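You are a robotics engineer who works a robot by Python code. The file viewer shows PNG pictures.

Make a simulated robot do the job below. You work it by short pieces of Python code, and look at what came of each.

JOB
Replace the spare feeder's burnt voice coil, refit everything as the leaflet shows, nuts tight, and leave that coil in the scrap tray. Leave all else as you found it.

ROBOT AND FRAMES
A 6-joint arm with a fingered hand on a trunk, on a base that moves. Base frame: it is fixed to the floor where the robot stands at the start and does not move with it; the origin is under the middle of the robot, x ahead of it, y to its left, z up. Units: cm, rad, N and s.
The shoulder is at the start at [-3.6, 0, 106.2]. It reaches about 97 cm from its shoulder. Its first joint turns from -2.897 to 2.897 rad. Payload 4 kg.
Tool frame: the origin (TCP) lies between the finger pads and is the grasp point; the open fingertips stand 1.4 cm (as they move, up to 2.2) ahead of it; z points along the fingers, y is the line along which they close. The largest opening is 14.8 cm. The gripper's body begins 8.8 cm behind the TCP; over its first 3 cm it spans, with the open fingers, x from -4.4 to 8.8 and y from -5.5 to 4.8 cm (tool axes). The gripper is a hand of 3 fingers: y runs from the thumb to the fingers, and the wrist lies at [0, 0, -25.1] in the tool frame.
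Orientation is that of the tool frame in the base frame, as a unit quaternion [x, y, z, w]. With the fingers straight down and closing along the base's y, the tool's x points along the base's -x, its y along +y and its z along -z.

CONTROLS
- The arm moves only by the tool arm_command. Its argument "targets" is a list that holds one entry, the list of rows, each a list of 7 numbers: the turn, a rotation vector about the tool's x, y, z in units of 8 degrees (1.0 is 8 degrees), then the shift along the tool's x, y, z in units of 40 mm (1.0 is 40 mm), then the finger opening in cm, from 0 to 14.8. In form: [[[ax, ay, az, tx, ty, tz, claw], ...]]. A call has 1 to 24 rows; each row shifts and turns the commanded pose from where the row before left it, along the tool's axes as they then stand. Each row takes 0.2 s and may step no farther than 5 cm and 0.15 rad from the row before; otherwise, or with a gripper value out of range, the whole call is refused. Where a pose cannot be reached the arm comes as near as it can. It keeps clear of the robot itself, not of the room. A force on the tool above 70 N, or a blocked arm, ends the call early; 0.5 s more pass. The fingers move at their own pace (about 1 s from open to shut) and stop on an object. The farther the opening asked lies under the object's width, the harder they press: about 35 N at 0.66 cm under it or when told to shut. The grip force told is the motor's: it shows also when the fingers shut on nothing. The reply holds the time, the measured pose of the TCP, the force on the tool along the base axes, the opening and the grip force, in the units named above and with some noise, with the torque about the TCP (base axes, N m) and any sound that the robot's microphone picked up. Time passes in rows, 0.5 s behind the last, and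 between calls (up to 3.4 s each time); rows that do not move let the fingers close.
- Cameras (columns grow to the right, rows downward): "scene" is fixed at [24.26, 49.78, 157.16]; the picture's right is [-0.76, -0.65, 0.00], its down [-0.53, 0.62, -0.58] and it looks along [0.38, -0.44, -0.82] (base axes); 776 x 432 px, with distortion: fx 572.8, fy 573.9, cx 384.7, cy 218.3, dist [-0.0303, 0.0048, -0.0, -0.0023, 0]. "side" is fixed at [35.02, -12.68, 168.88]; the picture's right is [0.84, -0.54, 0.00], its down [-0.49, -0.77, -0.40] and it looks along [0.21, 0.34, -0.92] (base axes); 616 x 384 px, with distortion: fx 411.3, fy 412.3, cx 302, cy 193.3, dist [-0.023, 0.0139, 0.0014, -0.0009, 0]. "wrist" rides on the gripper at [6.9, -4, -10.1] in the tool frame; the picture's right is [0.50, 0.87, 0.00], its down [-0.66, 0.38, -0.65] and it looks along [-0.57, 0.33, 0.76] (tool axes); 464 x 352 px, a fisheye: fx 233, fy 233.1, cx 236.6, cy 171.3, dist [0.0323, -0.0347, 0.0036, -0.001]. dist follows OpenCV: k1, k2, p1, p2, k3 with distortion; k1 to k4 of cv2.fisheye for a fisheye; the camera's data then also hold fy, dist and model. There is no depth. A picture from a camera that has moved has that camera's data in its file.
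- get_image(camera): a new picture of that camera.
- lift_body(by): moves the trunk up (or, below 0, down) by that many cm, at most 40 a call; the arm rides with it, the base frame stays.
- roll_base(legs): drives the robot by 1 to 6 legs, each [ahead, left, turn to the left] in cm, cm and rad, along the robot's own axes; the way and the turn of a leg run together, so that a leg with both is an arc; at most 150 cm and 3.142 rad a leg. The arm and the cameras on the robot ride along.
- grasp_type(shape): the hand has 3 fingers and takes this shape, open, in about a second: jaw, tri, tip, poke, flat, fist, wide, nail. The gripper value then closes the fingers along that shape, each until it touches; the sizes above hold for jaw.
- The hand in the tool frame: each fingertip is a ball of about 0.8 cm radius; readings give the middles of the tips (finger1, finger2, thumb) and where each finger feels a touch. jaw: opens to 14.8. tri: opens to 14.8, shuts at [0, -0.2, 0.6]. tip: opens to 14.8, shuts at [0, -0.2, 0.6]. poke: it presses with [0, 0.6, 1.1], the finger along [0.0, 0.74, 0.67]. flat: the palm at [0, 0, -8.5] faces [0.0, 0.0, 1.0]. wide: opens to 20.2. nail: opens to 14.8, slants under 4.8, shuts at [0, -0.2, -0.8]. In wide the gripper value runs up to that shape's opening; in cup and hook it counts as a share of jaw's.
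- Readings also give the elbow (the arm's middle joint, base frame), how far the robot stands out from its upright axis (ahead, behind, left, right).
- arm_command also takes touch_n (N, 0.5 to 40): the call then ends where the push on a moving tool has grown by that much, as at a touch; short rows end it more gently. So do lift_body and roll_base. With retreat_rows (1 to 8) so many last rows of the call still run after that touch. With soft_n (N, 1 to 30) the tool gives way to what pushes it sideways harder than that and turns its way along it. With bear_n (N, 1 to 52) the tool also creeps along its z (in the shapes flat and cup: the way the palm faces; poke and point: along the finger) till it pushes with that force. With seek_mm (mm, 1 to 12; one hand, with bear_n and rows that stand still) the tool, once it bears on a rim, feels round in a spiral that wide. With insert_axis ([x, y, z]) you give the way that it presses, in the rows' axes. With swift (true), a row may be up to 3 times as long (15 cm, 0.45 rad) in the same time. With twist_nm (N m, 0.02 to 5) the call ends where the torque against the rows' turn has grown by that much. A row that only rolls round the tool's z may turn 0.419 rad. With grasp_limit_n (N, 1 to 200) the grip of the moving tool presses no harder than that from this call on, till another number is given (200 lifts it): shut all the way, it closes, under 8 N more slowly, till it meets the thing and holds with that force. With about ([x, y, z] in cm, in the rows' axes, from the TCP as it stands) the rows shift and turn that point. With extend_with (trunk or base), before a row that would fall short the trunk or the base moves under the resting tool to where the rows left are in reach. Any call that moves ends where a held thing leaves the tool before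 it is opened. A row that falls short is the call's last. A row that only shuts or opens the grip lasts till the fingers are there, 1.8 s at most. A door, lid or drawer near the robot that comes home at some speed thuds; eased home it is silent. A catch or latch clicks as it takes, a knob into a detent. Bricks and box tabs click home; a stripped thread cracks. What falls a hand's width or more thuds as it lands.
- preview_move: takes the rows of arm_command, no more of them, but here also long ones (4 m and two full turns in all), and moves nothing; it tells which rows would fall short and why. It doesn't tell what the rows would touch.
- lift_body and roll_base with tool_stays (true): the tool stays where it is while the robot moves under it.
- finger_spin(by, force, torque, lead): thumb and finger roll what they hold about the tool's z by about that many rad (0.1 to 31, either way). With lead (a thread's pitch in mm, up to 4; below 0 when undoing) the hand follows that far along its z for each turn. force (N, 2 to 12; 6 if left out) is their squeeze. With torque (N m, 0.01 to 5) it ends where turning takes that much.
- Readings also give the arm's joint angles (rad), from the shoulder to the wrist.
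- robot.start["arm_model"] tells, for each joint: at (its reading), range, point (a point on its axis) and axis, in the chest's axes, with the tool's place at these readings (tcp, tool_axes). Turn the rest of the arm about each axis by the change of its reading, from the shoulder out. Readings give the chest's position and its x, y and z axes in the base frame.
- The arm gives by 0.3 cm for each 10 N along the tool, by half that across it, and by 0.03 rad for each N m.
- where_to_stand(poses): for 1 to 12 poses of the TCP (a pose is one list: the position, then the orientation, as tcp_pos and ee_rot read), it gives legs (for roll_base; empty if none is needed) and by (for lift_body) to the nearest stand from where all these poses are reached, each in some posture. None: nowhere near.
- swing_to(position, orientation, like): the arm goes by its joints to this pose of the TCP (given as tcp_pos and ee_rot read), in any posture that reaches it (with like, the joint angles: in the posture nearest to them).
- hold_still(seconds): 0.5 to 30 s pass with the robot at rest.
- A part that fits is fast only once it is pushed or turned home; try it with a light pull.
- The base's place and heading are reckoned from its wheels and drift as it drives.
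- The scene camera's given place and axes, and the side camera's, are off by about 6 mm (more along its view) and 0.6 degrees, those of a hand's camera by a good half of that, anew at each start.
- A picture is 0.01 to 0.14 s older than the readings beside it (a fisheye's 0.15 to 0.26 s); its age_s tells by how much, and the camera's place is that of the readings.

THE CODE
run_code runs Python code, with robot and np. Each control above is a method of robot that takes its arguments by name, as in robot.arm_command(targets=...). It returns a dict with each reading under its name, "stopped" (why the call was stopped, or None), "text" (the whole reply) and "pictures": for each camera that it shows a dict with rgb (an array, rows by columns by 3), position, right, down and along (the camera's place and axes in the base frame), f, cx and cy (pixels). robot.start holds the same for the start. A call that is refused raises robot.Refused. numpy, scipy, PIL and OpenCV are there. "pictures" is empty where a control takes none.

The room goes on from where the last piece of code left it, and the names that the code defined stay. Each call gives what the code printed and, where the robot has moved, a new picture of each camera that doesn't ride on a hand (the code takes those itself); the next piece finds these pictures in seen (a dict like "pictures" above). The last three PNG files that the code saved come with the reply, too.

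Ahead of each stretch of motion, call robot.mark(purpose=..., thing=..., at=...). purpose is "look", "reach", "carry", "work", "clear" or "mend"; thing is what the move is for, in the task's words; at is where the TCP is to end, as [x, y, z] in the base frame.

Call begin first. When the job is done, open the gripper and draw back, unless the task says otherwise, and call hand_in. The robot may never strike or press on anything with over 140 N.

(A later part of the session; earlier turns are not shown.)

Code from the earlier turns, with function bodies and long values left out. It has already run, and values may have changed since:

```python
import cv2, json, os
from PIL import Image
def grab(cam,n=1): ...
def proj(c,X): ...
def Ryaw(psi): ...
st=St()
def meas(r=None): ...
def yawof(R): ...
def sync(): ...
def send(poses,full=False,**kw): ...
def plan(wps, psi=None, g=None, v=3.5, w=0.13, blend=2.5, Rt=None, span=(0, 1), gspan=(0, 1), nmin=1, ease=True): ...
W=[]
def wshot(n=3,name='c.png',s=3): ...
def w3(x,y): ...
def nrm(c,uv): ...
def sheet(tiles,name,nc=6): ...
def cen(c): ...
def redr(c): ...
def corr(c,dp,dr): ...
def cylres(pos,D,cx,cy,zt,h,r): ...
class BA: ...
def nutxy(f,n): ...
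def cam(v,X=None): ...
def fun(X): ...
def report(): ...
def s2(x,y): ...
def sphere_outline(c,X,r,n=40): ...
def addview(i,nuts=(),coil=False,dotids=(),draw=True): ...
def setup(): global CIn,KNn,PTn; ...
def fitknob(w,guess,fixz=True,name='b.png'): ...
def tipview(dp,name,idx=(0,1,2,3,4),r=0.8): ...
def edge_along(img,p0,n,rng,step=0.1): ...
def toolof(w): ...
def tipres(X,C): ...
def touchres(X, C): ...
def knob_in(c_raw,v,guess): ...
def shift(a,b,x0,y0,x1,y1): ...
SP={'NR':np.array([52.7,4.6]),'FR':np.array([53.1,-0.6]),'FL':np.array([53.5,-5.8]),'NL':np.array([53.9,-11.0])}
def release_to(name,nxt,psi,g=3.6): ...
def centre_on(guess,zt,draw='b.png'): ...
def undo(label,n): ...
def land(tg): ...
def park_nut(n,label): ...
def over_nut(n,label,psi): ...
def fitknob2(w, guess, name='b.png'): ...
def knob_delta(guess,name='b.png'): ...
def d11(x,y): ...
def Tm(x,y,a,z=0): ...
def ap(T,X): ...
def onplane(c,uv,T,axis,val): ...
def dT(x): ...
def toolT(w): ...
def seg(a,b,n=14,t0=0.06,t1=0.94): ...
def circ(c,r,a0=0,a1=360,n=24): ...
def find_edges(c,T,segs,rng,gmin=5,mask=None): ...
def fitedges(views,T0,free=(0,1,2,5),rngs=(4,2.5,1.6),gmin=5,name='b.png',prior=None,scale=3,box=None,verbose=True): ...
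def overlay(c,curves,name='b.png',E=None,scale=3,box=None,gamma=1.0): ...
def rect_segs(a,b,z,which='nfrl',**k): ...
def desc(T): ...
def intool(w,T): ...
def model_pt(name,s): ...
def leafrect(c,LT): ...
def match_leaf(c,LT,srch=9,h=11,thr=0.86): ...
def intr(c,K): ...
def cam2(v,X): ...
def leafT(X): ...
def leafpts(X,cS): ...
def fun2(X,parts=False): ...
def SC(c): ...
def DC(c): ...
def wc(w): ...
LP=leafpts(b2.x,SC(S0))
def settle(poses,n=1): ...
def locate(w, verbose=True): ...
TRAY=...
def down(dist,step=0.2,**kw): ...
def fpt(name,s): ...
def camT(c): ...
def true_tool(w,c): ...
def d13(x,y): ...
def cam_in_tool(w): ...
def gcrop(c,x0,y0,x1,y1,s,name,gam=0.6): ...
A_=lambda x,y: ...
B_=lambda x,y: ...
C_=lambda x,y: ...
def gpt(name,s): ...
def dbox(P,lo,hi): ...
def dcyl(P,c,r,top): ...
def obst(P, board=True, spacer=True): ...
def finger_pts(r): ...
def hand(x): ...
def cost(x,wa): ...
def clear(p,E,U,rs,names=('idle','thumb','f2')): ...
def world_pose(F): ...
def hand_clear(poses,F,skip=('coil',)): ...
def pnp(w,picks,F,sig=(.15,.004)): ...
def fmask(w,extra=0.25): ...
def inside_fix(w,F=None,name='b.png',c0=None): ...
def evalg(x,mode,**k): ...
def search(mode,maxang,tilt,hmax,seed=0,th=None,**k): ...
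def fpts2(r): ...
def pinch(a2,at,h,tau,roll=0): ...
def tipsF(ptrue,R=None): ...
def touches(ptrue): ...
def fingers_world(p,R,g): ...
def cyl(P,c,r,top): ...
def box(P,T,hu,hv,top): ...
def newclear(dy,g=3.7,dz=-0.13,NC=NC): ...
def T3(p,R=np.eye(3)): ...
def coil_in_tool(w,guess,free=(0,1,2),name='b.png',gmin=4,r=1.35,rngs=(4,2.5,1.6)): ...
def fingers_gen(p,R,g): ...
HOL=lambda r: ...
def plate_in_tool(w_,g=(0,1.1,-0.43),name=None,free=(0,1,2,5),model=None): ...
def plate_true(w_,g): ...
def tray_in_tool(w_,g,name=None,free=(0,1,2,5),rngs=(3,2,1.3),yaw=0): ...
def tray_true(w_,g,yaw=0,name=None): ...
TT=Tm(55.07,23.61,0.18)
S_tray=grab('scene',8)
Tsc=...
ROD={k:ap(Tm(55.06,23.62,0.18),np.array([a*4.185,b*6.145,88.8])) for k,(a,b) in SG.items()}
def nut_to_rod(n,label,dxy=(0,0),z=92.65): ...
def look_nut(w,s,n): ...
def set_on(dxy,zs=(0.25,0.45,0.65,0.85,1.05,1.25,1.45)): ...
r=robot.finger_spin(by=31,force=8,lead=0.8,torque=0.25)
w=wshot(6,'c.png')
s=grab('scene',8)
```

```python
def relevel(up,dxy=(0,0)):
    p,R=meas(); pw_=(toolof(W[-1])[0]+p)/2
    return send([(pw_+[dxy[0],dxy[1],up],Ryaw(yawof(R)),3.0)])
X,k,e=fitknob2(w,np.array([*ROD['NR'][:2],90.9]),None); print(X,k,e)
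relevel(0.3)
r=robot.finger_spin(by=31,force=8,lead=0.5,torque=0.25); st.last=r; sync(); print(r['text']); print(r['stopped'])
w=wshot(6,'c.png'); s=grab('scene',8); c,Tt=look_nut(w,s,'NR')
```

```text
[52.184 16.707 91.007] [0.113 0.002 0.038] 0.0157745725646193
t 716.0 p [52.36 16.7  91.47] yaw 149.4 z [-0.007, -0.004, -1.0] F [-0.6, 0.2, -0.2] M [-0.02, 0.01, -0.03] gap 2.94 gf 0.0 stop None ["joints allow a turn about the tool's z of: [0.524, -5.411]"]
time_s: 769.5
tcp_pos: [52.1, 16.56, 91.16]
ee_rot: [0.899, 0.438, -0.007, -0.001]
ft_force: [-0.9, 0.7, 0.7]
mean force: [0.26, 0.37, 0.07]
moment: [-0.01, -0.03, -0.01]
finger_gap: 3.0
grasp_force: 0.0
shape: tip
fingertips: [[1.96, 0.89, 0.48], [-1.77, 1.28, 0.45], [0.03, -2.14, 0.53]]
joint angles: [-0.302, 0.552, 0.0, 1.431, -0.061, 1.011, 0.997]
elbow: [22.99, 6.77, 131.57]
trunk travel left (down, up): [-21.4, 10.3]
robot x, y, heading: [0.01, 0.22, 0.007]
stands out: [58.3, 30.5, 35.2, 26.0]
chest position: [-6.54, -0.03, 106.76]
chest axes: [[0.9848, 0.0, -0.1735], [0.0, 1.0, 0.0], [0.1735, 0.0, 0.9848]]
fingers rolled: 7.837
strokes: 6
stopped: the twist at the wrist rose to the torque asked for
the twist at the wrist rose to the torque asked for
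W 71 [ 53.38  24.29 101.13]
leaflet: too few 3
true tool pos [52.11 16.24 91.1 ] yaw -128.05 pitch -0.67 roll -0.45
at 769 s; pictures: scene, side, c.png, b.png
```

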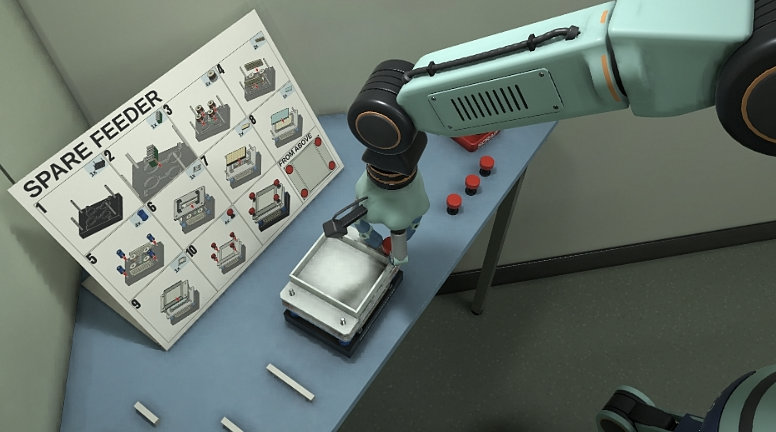

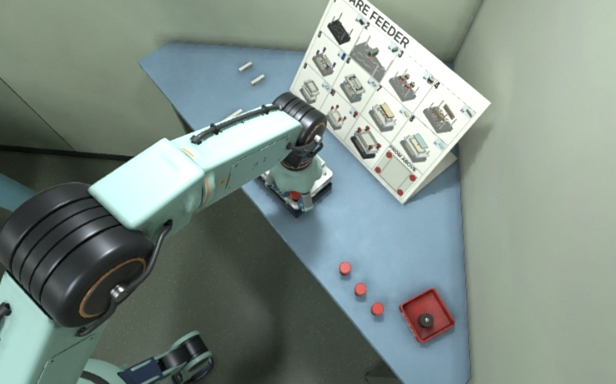

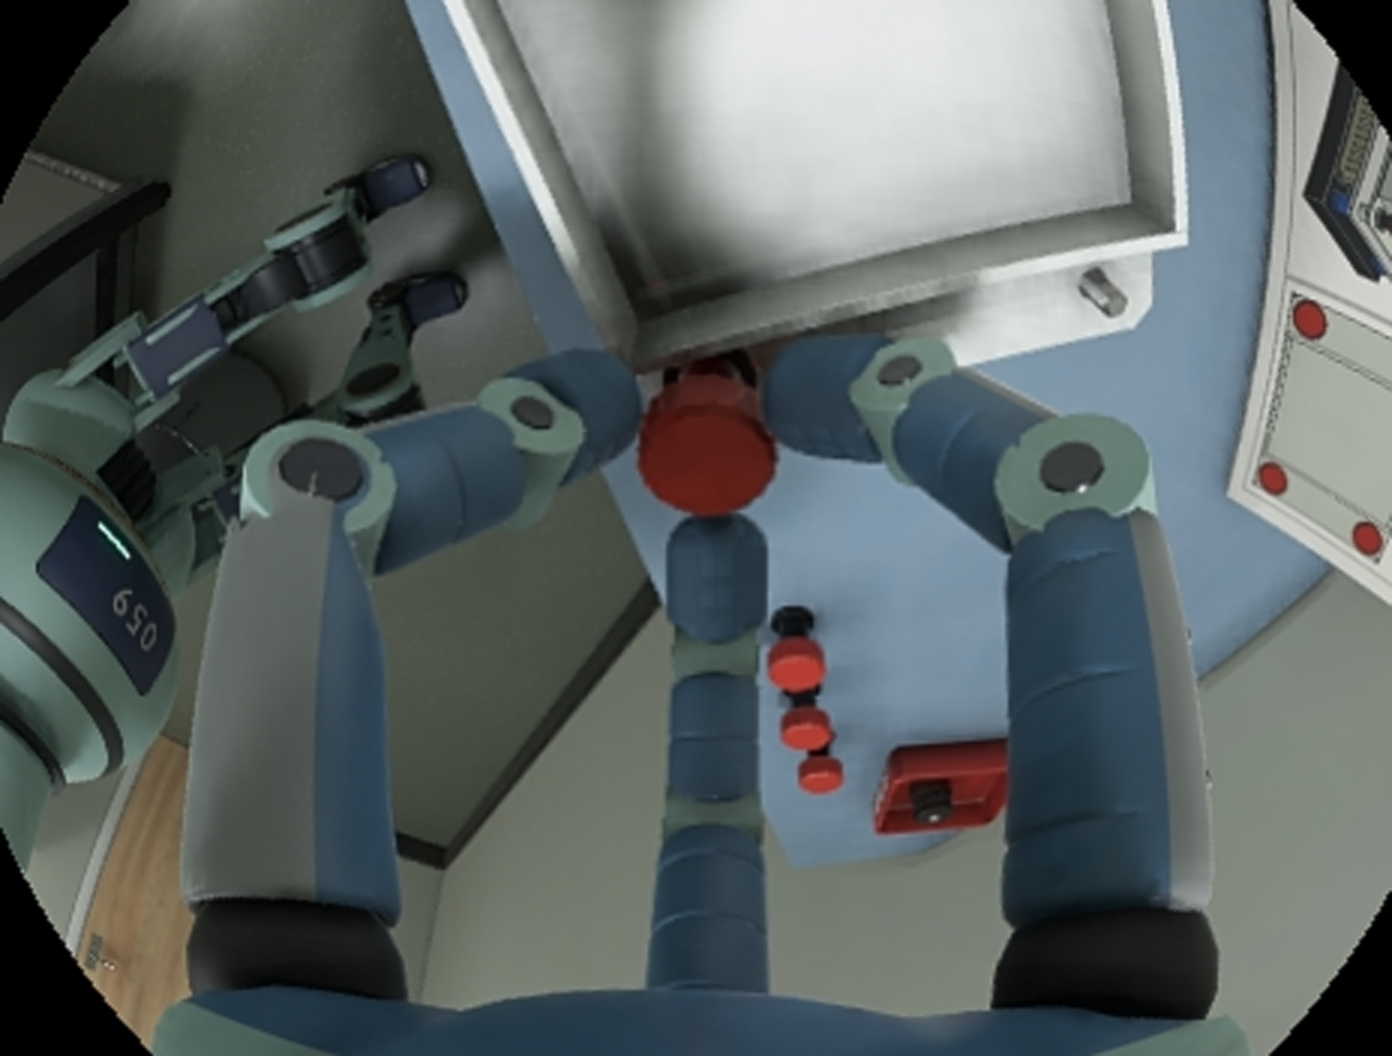

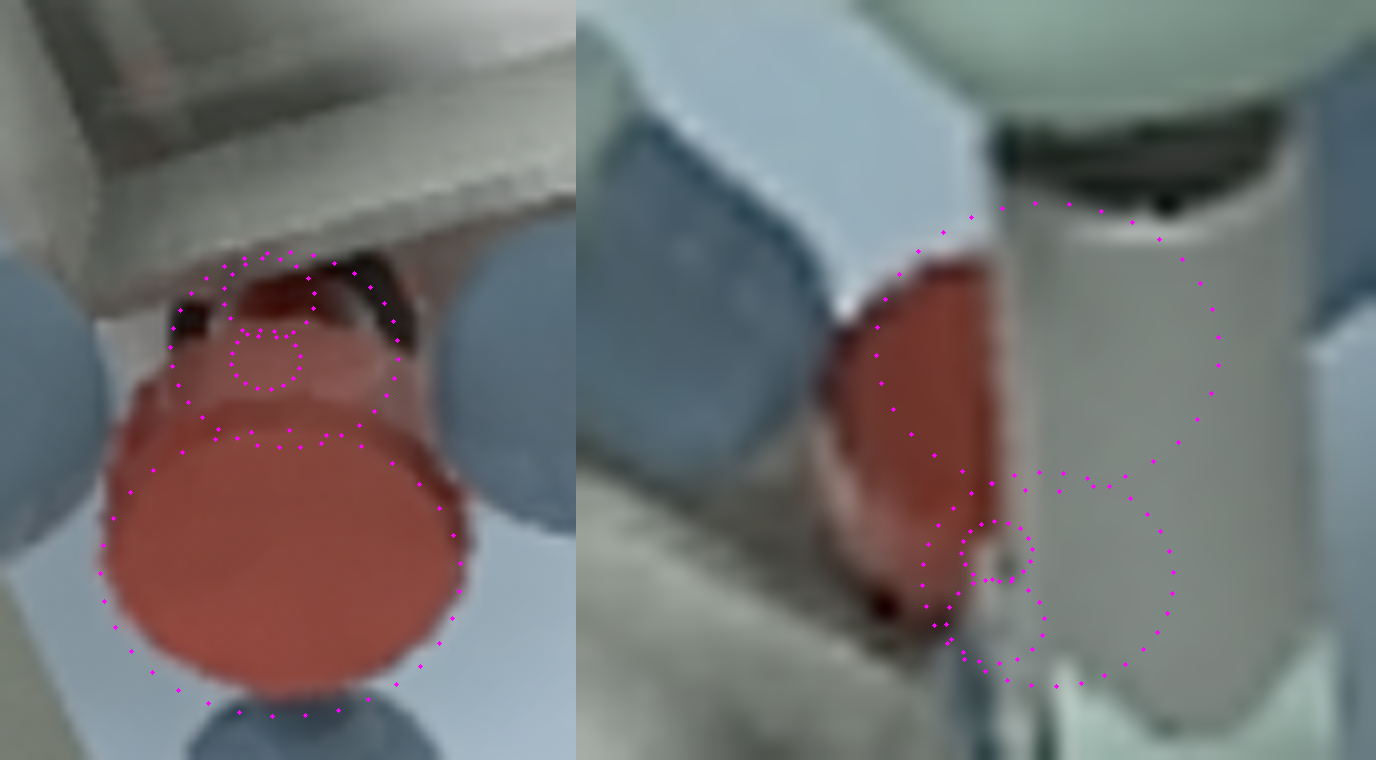

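```python
X,k,e=fitknob2(w,np.array([*ROD['NR'][:2],90.8]),None); print(X,k,e)
a=[robot.get_image(camera='side') for i in range(3)]; print([x.get('moment') for x in a],list(a[0].keys()))
p,R=meas(); ps=yawof(R); q=np.array([52.08,16.77,91.13])
r=send([(q,Ryaw(ps),3.0),(q,Ryaw(ps),0.0),(q,Ryaw(ps),0.0),(q,Ryaw(ps),0.0)],grasp_limit_n=18,full=True)
CURVE=[(r['joint angles'][6],r['moment'][2])]
def twist(nm,step=0.03,n=12,dz=0):
    p0,ps0=st.p.copy(),yawof(st.R)
    r=send([(p0-[0,0,dz*(i+1)*step],Ryaw(ps0-step*(i+1)),st.g) for i in range(n)],twist_nm=nm,full=True)
    if r['stopped']: st.p=p0; st.R=Ryaw(yawof(meas()[1]))
    CURVE.append((r['joint angles'][6],r['moment'][2])); return r
r=twist(0.18,n=8)
print(CURVE)
```

```text
[52.19  16.535 90.808] [ 0.28  -0.116  0.29 ] 0.012422797586841608
[None, None, None] ['stopped', 'text', 'taken', 'pictures']
t 770.6 p [51.96 16.82 91.3 ] yaw -128.0 z [-0.003, 0.001, -1.0] F [0.6, 1.4, 0.1] M [0.01, 0.01, -0.01] gap 2.01 gf 12.8 stop None ['mean force: [-0.49, 0.85, 0.41]', 'touch: [[1.12, 0.72, 0.52], [-0.99, 0.71, 0.48], [0.03, -1.11, 0.63]]', "joints allow a turn about the tool's z of: [1.92, -4.014]"]
  tips [[1.59, 0.97, 0.7], [-1.56, 0.89, 0.53], [0.01, -1.73, 0.62]] j [-0.305, 0.543, 0.0, 1.449, -0.063, 0.986, 1.002]
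t 773.2 p [51.89 16.81 91.08] yaw -138.5 z [-0.005, 0.002, -1.0] F [-0.5, -1.5, -0.8] M [0.03, -0.03, 0.19] gap 1.95 gf 17.7 stop stopped in row 7: the torque grew by the amount asked; the commanded pose is now the measured one ['touch: [[1.29, 0.59, 0.62], [-0.9, 0.86, 0.48], [0.09, -1.09, 0.62]]', "joints allow a turn about the tool's z of: [1.745, -4.189]", 'stopped in row 7: the torque grew by the amount asked; the commanded pose is now the measured one']
  tips [[1.77, 0.77, 0.57], [-1.42, 1.04, 0.55], [0.0, -1.55, 0.64]] j [-0.305, 0.545, 0.0, 1.447, -0.058, 0.99, 1.18]
[(1.002, -0.01), (1.18, 0.19)]
at 773 s; pictures: scene, side
```

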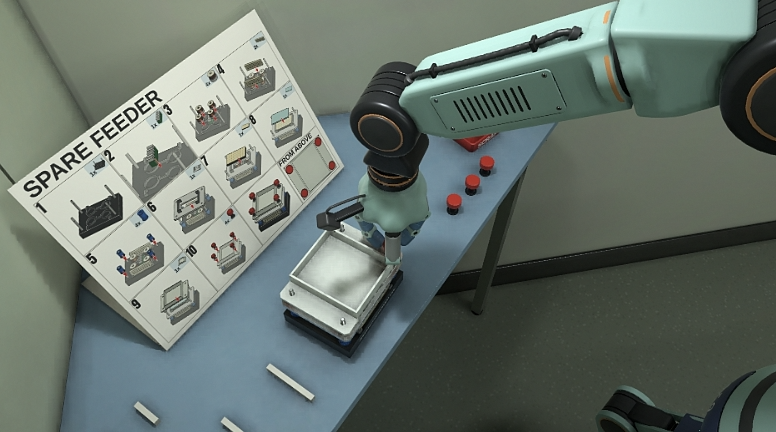

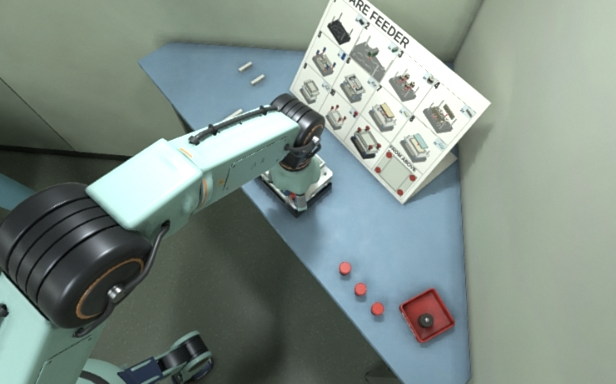

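```python
wa=wshot(6,None)
r=twist(0.14,n=8)
wb=wshot(6,None)
print(CURVE)
def unwrap_knob(w_,k=None):
    c=wc(w_); X,kk,e=fitknob2(w_,np.array([*ROD['NR'][:2],90.8]),None)
    a=np.radians(np.arange(0,360,0.5)); rr=np.linspace(0.9,1.4,60)
    P=X+np.stack([np.outer(rr,np.cos(a)),np.outer(rr,np.sin(a)),np.zeros((60,720))],-1); uv=proj(c,P.reshape(-1,3)).reshape(60,720,2).astype(np.float32)
    return cv2.remap(w_['f32'],uv[...,0],uv[...,1],cv2.INTER_CUBIC)
U=np.vstack([unwrap_knob(x) for x in (W[71],wa,wb)])
Image.fromarray(cv2.resize((255*(U.clip(0,255)/255)**0.6).astype(np.uint8),None,fx=2,fy=3)).save('a.png')
ims=[overlay(wc(x),[np.zeros((1,3))+[0,0,80]],None,box=(205,105,268,180),scale=7,gamma=0.6) for x in (W[71],wa,wb)]
Image.fromarray(np.hstack(ims)).save('b.png')
```

```text
W 72 [ 54.43  24.28 101.14]
t 776.0 p [51.9  16.85 91.08] yaw -147.3 z [-0.003, 0.003, -1.0] F [1.2, 1.0, -0.1] M [0.0, -0.01, 0.29] gap 1.94 gf 17.7 stop stopped in row 7: the torque grew by the amount asked; the commanded pose is now the measured one ['touch: [[1.14, 0.59, 0.56], [-1.01, 0.72, 0.51], [0.03, -1.14, 0.61]]', "joints allow a turn about the tool's z of: [1.571, -4.363]", 'stopped in row 7: the torque grew by the amount asked; the commanded pose is now the measured one']
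  tips [[1.69, 0.92, 0.61], [-1.42, 1.04, 0.55], [0.0, -1.55, 0.64]] j [-0.305, 0.543, 0.0, 1.449, -0.058, 0.986, 1.333]
W 73 [ 55.58  23.78 101.19]
[(1.002, -0.01), (1.18, 0.19), (1.333, 0.29)]
at 776 s; pictures: scene, side, a.png, b.png
```

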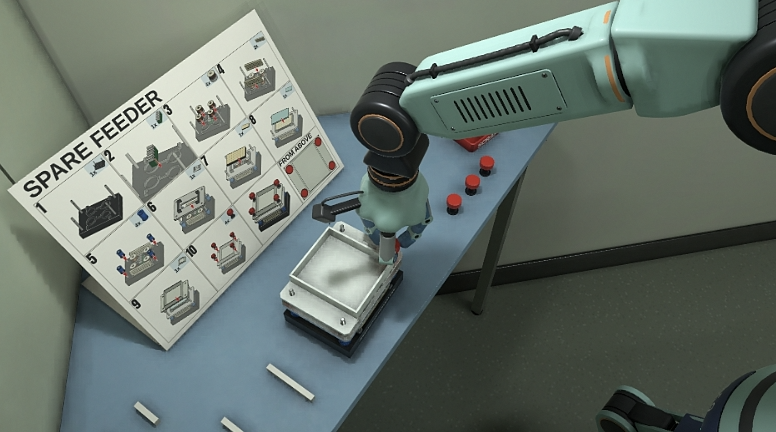

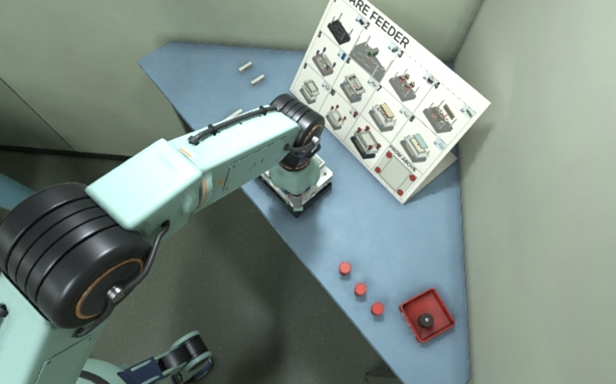

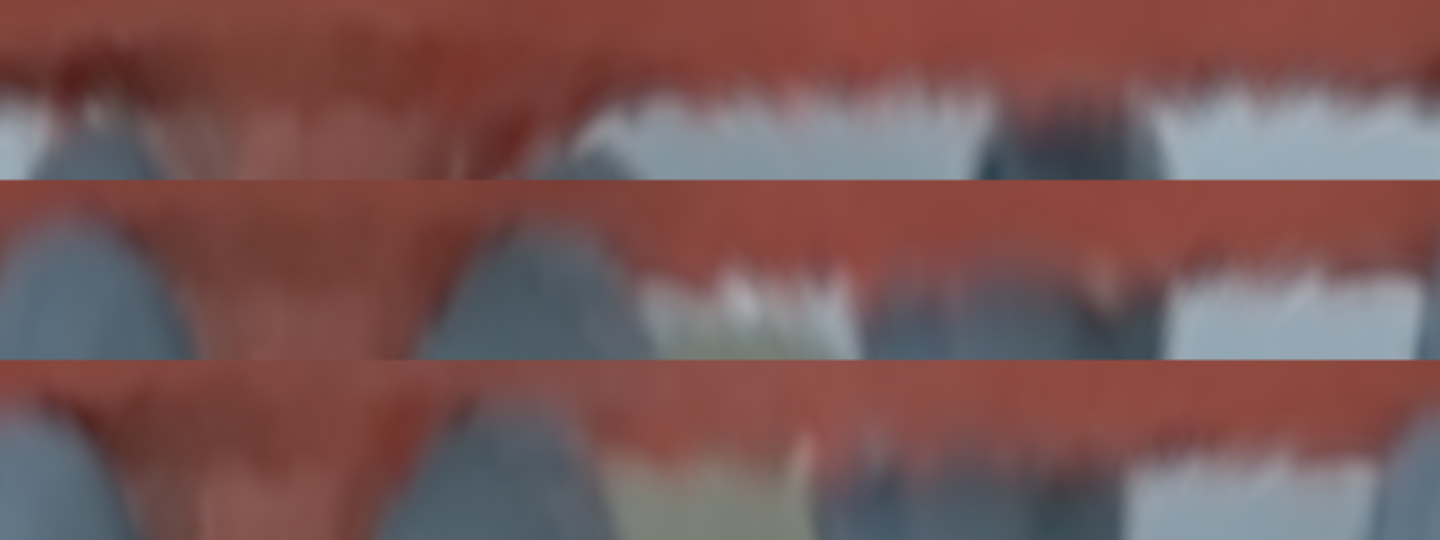

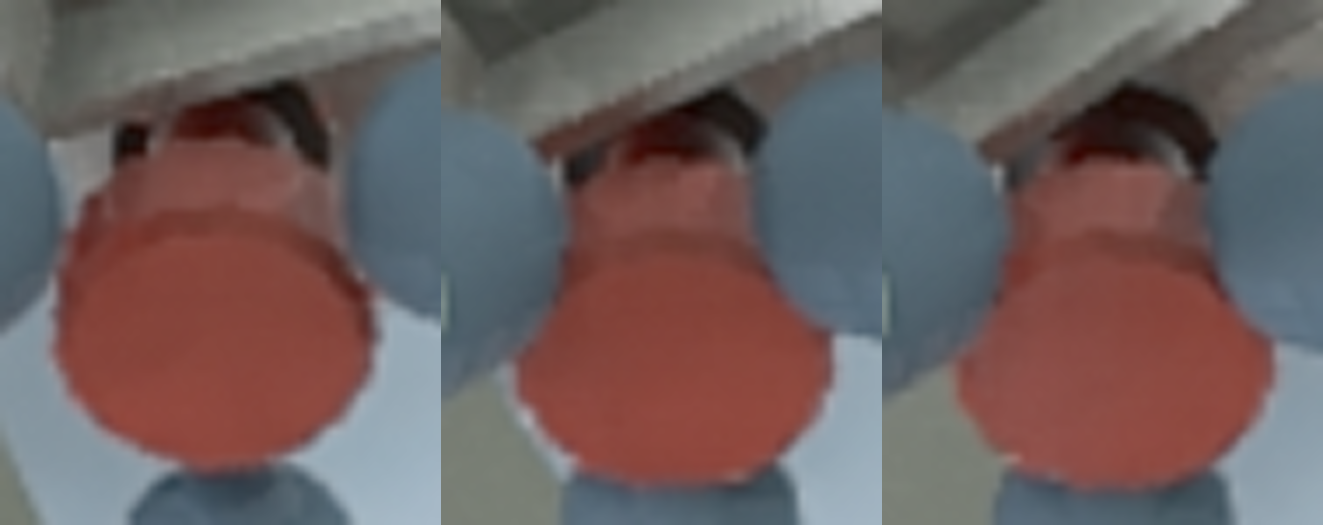

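```python
p0,ps0=st.p.copy(),yawof(st.R)
r=send([(p0,Ryaw(ps0-0.03*(i+1)),0.0) for i in range(6)],twist_nm=0.1,grasp_limit_n=10.5,full=True)
if r['stopped']: st.p=p0; st.R=Ryaw(yawof(meas()[1]))
CURVE.append((r['joint angles'][6],r['moment'][2])); print(CURVE)
wcx=wshot(6,None)
U=np.vstack([unwrap_knob(x) for x in (wa,wb,wcx)])
Image.fromarray(cv2.resize((255*(U.clip(0,255)/255)**0.6).astype(np.uint8),None,fx=2,fy=3)).save('a.png')
ims=[overlay(wc(x),[np.zeros((1,3))+[0,0,80]],None,box=(205,105,268,180),scale=7,gamma=0.6) for x in (wa,wb,wcx)]
Image.fromarray(np.hstack(ims)).save('b.png')
```

```text
t 777.7 p [51.91 17.04 91.02] yaw -157.6 z [-0.001, 0.006, -1.0] F [-1.0, 5.0, 1.8] M [0.02, -0.09, 0.1] gap 1.94 gf 10.5 stop None ['touch: [[1.17, 0.92, 0.57], [-1.17, 0.24, 0.5], [-0.04, -0.88, 0.48]]', "joints allow a turn about the tool's z of: [1.396, -4.538]"]
  tips [[1.55, 1.07, 0.57], [-1.72, 0.09, 0.47], [-0.05, -1.55, 0.51]] j [-0.307, 0.541, 0.0, 1.452, -0.056, 0.981, 1.517]
[(1.002, -0.01), (1.18, 0.19), (1.333, 0.29), (1.517, 0.1)]
W 74 [ 56.74  23.09 101.2 ]
at 778 s; pictures: scene, side, a.png, b.png
```

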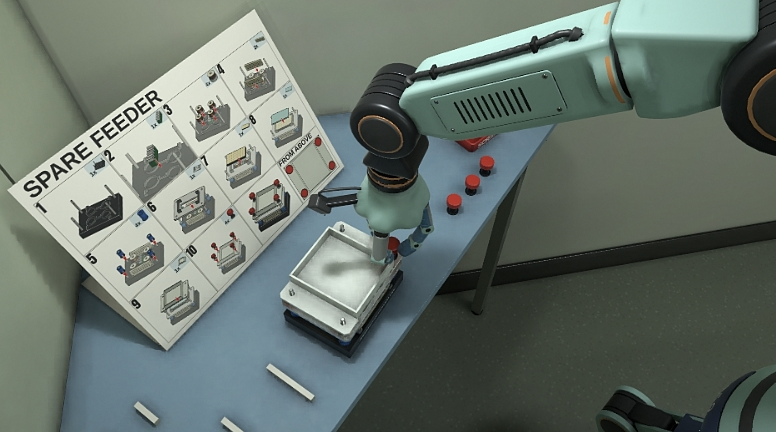

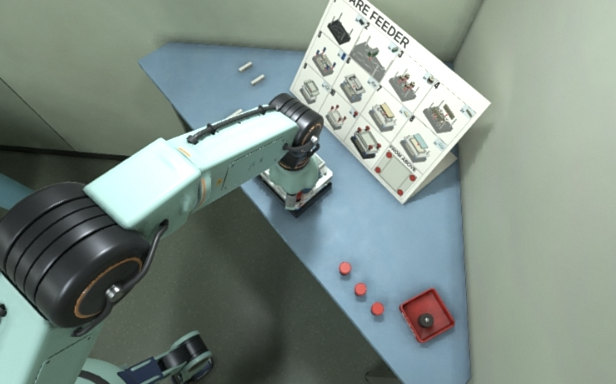

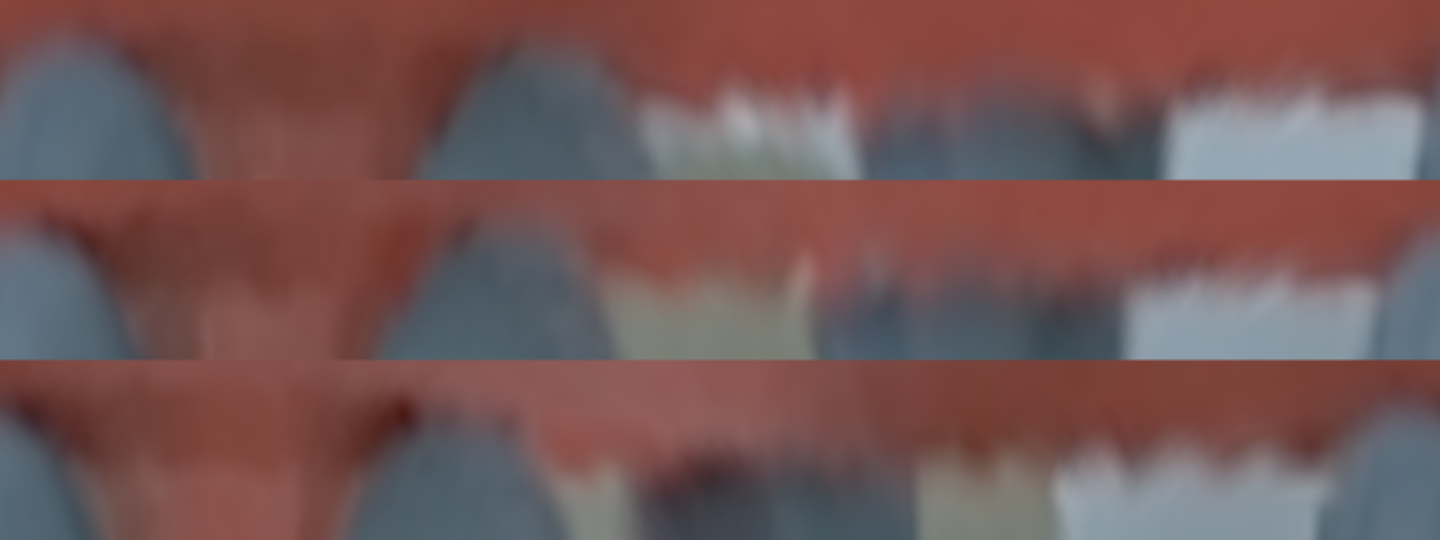

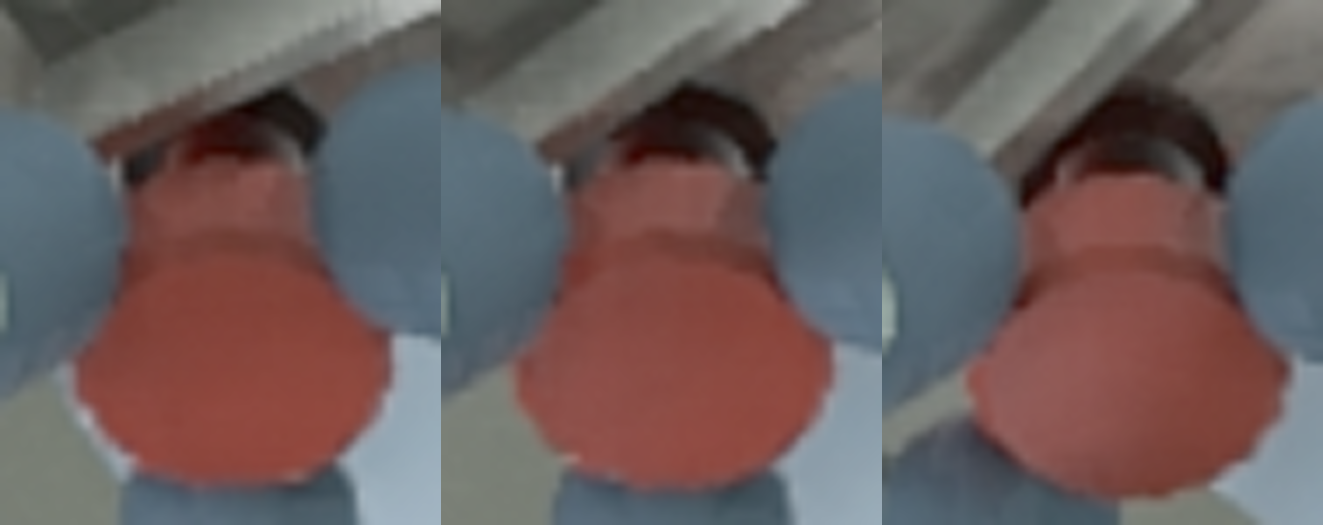

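```python
# leaflet clearance for the hand camera's sweep
Lc_=LP.mean(0); nrm=np.linalg.svd(LP-Lc_)[2][2]; nrm*=np.sign(nrm[2])
for k,v in ROD.items():
    a=np.linspace(0,2*np.pi,72); P=np.c_[v[0]+11*np.cos(a),v[1]+11*np.sin(a),0*a+99]; print(k,'camera to leaflet %.1f'%((P-Lc_)@nrm).min())
def to_nut(n,label,psi,prev):
    robot.mark(purpose='clear',thing=prev,at=list(st.p+[0,0,3]))
    send([(st.p.copy(),st.R,3.8)])
    q=np.array([*SP[n],83.32]); robot.mark(purpose='reach',thing=label,at=list(q))
    p=st.p.copy(); R0_=st.R.copy(); ps0=yawof(R0_)
    base=plan([[p[0],p[1],95.2],[q[0]+(p[0]-q[0])*0.5,min(7,p[1]-5),95.0],q+[0,0,6.0],q+[0,0,1.8]],g=3.8,v=3.7,blend=3.0,nmin=int(abs(psi)/0.145/0.8)+1)
    N=len(base); u=np.clip((np.arange(1,N+1)/N-0.08)/0.8,0,1)
    poses=[(b[0],Ryaw(ps0+psi*u[i]),3.8) for i,b in enumerate(base)]
    cl=[round(float(min(box(fingers_gen(*q_),TT,5.6,4.8,89.5).min(),min(cyl(fingers_gen(*q_),c,1.2,90.85).min() for c in DONE.values()))-0.9),1) for q_ in poses]; print(N,cl)
    return send(settle(poses,1),full=True)
DONE={'NR':ROD['NR']}
print(np.degrees(yawof(st.R)))
r=to_nut('FL','thumb nut 2',np.radians(-83.6)-yawof(st.R),'thumb nut 1')
dl=knob_delta(np.array([*SP['FL'],82.9])); print(dl)
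s=grab('scene',8); d=grab('side',8)
Tsc2=fitedges([(SC(s),TRAY),(DC(d),TRAY)],Tsc,free=(0,1,2,5),rngs=(2,1.5,1.2),gmin=8,name=None); print(desc(Tsc2),'before',desc(Tsc))
print(shift(S_tray,s,283,280,345,345))
x,y=proj(SC(s),ROD['NR']).astype(int); gcrop(s,x-60,y-45,x+30,y+40,12,'a.png',0.8)
```

```text
NR camera to leaflet 16.7
FR camera to leaflet 9.4
FL camera to leaflet 10.1
NL camera to leaflet 17.3
-157.57293851218773
t 779.7 p [52.02 17.11 91.03] yaw -157.9 z [-0.001, 0.004, -1.0] F [-0.2, -0.6, 0.0] M [-0.04, 0.0, 0.0] gap 3.75 gf 0.1 stop None ['mean force: [-0.7, 0.67, 0.12]', "joints allow a turn about the tool's z of: [1.396, -4.538]"]
12 [0.7, 2.1, 2.9, 4.2, 6.7, 9.3, 11.6, 13.4, 15.0, 15.9, 15.8, 15.8]
t 782.6 p [53.07 -5.66 84.93] yaw -84.1 z [-0.003, -0.0, -1.0] F [0.2, -0.8, -0.5] M [0.01, 0.0, -0.02] gap 3.75 gf 0.1 stop None ["joints allow a turn about the tool's z of: [3.142, -2.793]"]
  tips [[2.37, 1.38, 0.58], [-2.44, 1.32, 0.54], [0.06, -2.66, 0.58]] j [0.105, 0.599, 0.0, 1.534, 0.026, 0.84, -0.225]
W 75 [48.34  0.65 94.94]
knob [53.415 -5.85  82.87 ] in tool [0.01  0.372 1.976] e 0.009
[ 0.372  0.021 -1.526]
  seg res [(0, 14, 0.16), (1, 14, 0.07), (2, 14, 0.43), (3, 14, -0.17), (4, 14, -0.13), (5, 12, 0.13), (6, 14, -0.72)]
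  seg res [(0, 11, -0.93), (1, 14, -0.42), (2, 14, 0.91), (3, 14, -0.04), (4, 14, 0.18), (5, 14, 0.56), (6, 14, -0.39)]
pos [55.1  23.55 89.46] yaw 10.21 pitch 0.00 roll 0.00 before pos [55.01 23.65 89.55] yaw 10.42 pitch 0.00 roll 0.00
(array([ 0.08, -0.51]), 0.11)
at 783 s; pictures: scene, side, c.png, b.png, a.png
```

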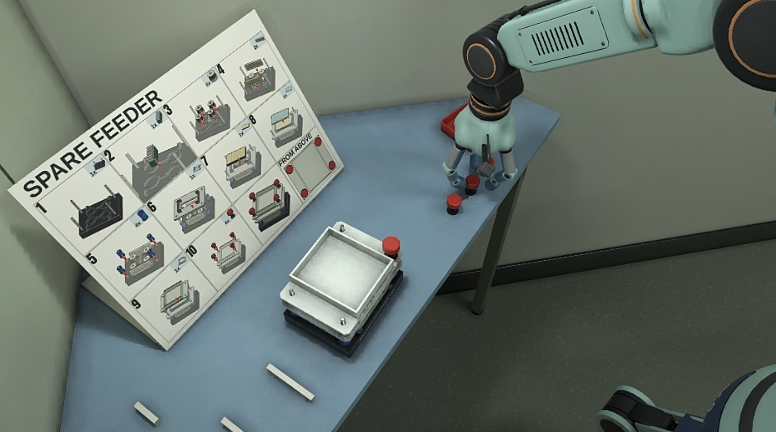

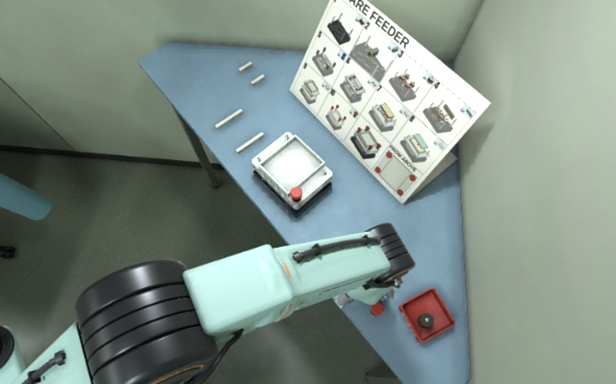

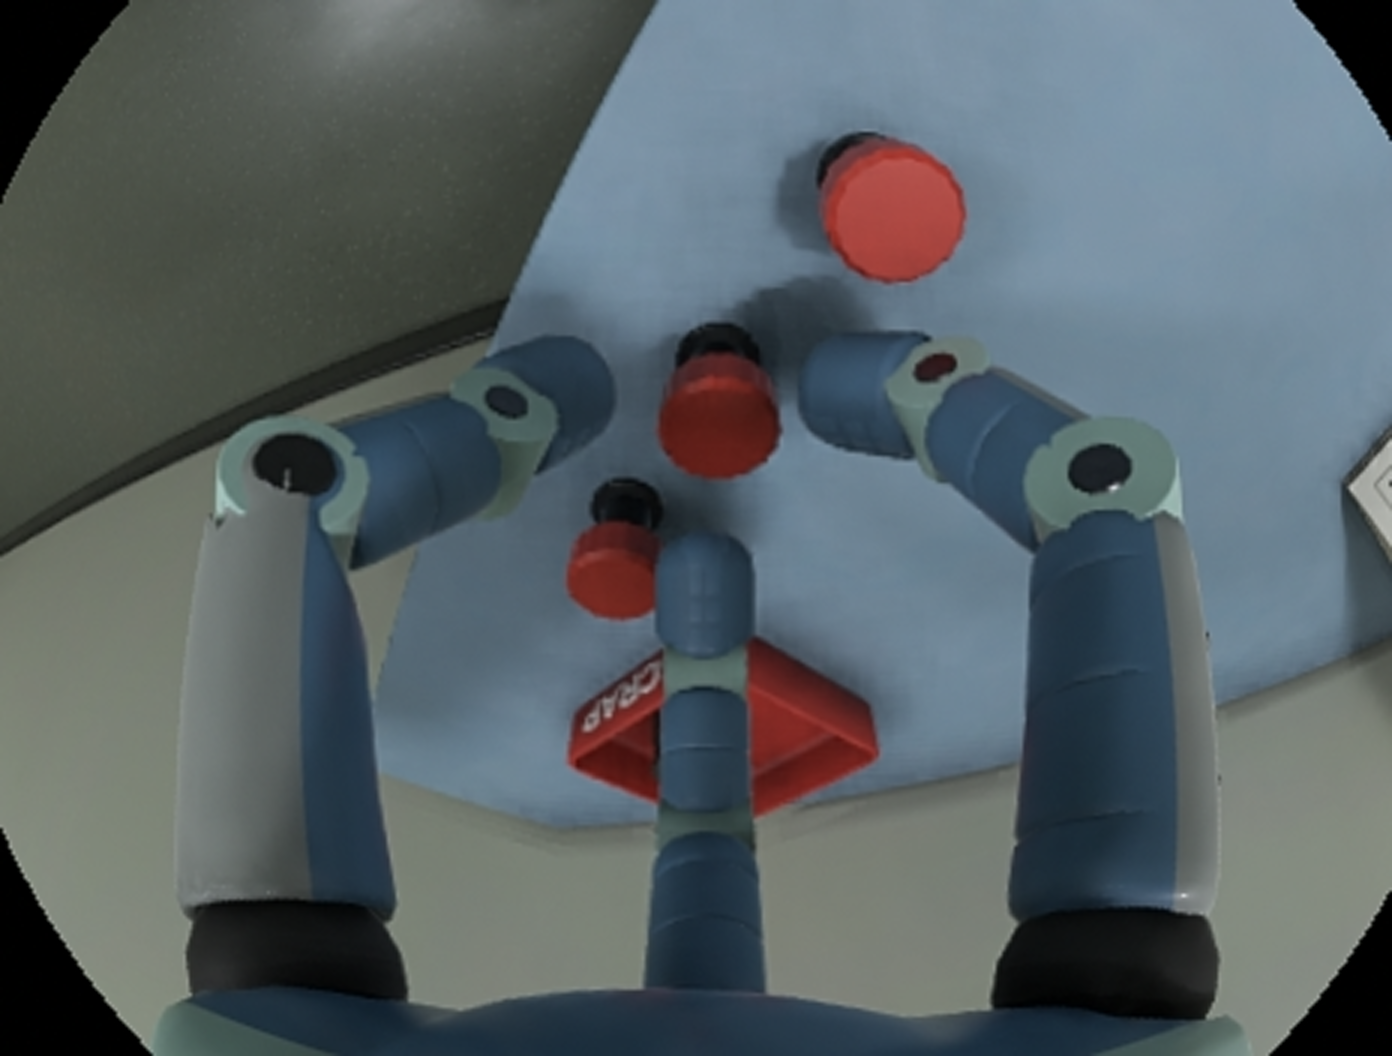

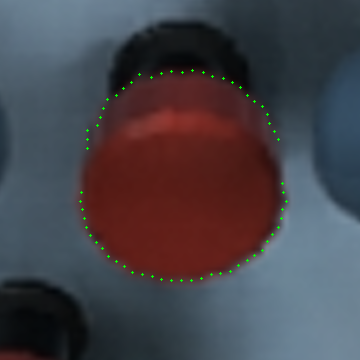

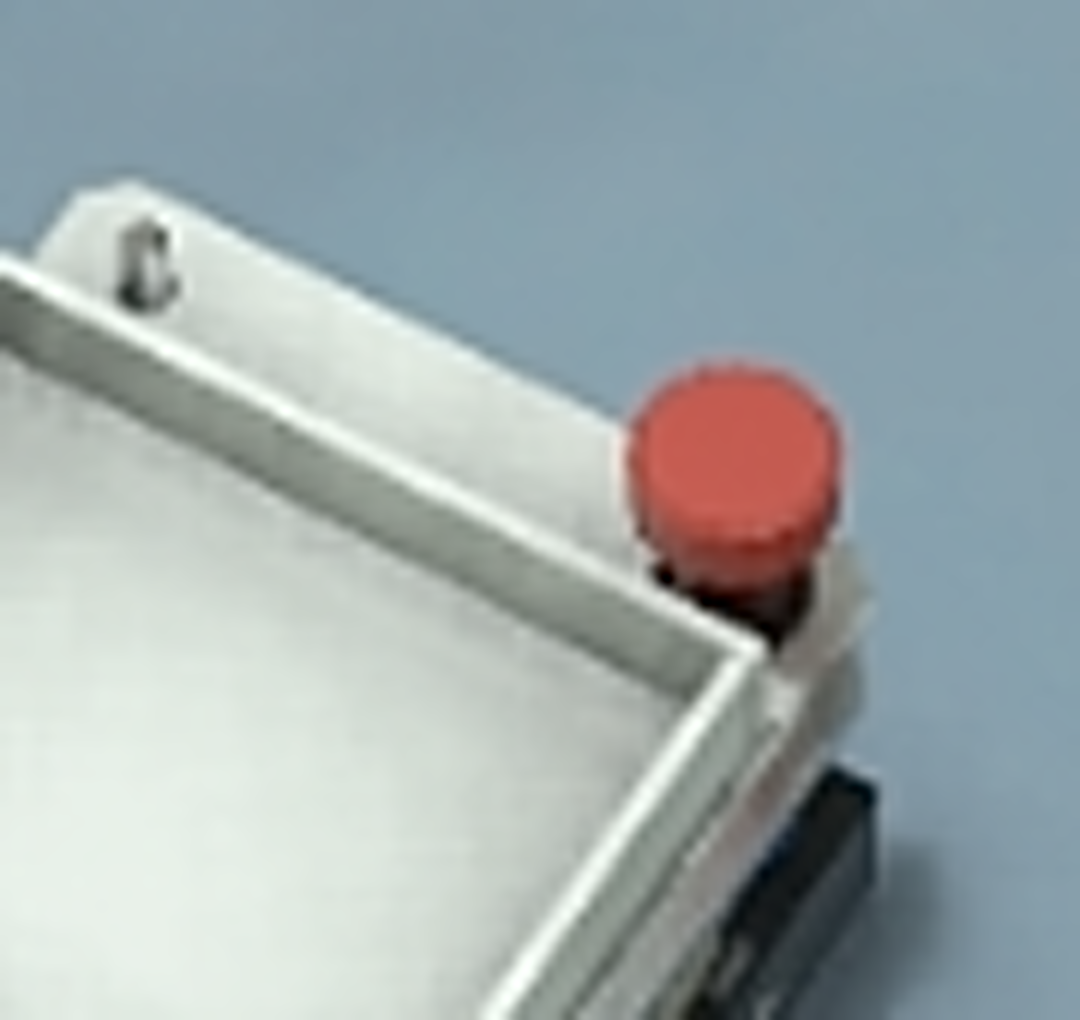

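```python
def resync():
    p,R=meas(); st.p=(p+toolof(W[-1])[0])/2-[0,0,0.07]; st.R=R
def grip_nut(dl,psi):
    q=st.p+[dl[0],dl[1],dl[2]-0.07]
    r=send(plan([q+[0,0,1.0],q],Rt=Ryaw(psi),v=0.7,blend=0.5,ease=False),touch_n=4)
    if r['stopped']: return False
    r=send(settle([(q,st.R,0.0)],1),grasp_limit_n=9,full=True); return 1.9<r['finger_gap']<2.4
def carry_nut(n,label,psi,z=92.6):
    t=np.array([*ROD[n][:2],z]); robot.mark(purpose='carry',thing=label,at=[t[0],t[1],91.6])
    p=st.p.copy()
    poses=plan([[p[0],p[1],88.5],[p[0]+(t[0]-p[0])*0.35,min(p[1]+11,10),95.6],[t[0],t[1],95.6],t],psi=psi,v=3.7,blend=2.8,w=0.145,span=(0.1,0.9))
    cl=min(min(float(box(np.array([q_[0]-[0,0,3.4]]),TT,5.6,4.8,89.5)[0])-0.9,min(cyl(np.array([q_[0]-[0,0,3.4]]),c,2.2,90.85)[0] for c in DONE.values())) for q_ in poses[:-2])
    cf=min(min(cyl(fingers_gen(q_[0],q_[1],2.2),c,1.2,90.85).min() for c in DONE.values())-1.0 for q_ in poses)
    print(len(poses),'nut clear',round(cl,2),'fingers clear',round(cf,2))
    if min(cl,cf)<0.4: return None
    return send(settle(poses,1),full=True)
print('base shift',shift(S_tray,s,283,305,300,325),shift(S_tray,s,340,340,362,358),shift(S_tray,s,396,268,408,292))
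resync()
if grip_nut(dl,np.radians(-83.6)):
    r=carry_nut('FL','thumb nut 2',np.radians(20))
    w=wshot(6,'c.png',3); s=grab('scene',8); c,Tt=look_nut(w,s,'FL')
```

```text
base shift (array([ 0.1 , -0.35]), 0.14) (array([ 0.05, -0.08]), 0.17) (array([ 0.04, -0.02]), 0.12)
t 783.7 p [53.57 -5.63 83.49] yaw -83.7 z [-0.006, 0.003, -1.0] F [0.1, 0.0, -0.4] M [0.04, 0.02, 0.02] gap 3.75 gf 0.1 stop None ["joints allow a turn about the tool's z of: [3.142, -2.793]"]
t 784.8 p [53.56 -5.63 83.5 ] yaw -83.7 z [-0.003, 0.003, -1.0] F [0.0, 0.1, -0.8] M [-0.01, 0.0, -0.01] gap 2.11 gf 7.2 stop None ['mean force: [-0.19, -0.03, 0.38]', 'touch: [[1.0, 0.48, 0.56], [-1.15, 0.67, 0.64], [-0.06, -1.16, 0.63]]', "joints allow a turn about the tool's z of: [3.142, -2.793]"]
  tips [[1.58, 0.83, 0.64], [-1.75, 1.02, 0.64], [-0.01, -1.78, 0.66]] j [0.101, 0.632, 0.0, 1.52, 0.024, 0.819, -0.229]
18 nut clear 1.26 fingers clear 3.5
t 789.0 p [58.33 30.46 92.85] yaw 19.6 z [-0.001, 0.006, -1.0] F [-0.1, -0.4, -0.3] M [0.0, -0.04, -0.01] gap 2.04 gf 9.5 stop None ['touch: [[1.07, 0.51, 0.52], [-1.2, 0.64, 0.65], [-0.12, -1.19, 0.63]]', "joints allow a turn about the tool's z of: [4.363, -1.571]"]
  tips [[1.44, 0.82, 0.49], [-1.69, 0.85, 0.63], [0.04, -1.65, 0.62]] j [-0.475, 0.892, 0.0, 0.738, -0.075, 1.356, -1.428]
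W 76 [ 53.05  24.38 103.01]
leaflet 33 shift [-0.128 -0.209 -0.139] [0.001 0.002 0.001]
true tool pos [58.13 30.39 92.82] yaw 19.61 pitch 0.02 roll 0.42
at 789 s; pictures: scene, side, c.png, b.png
```

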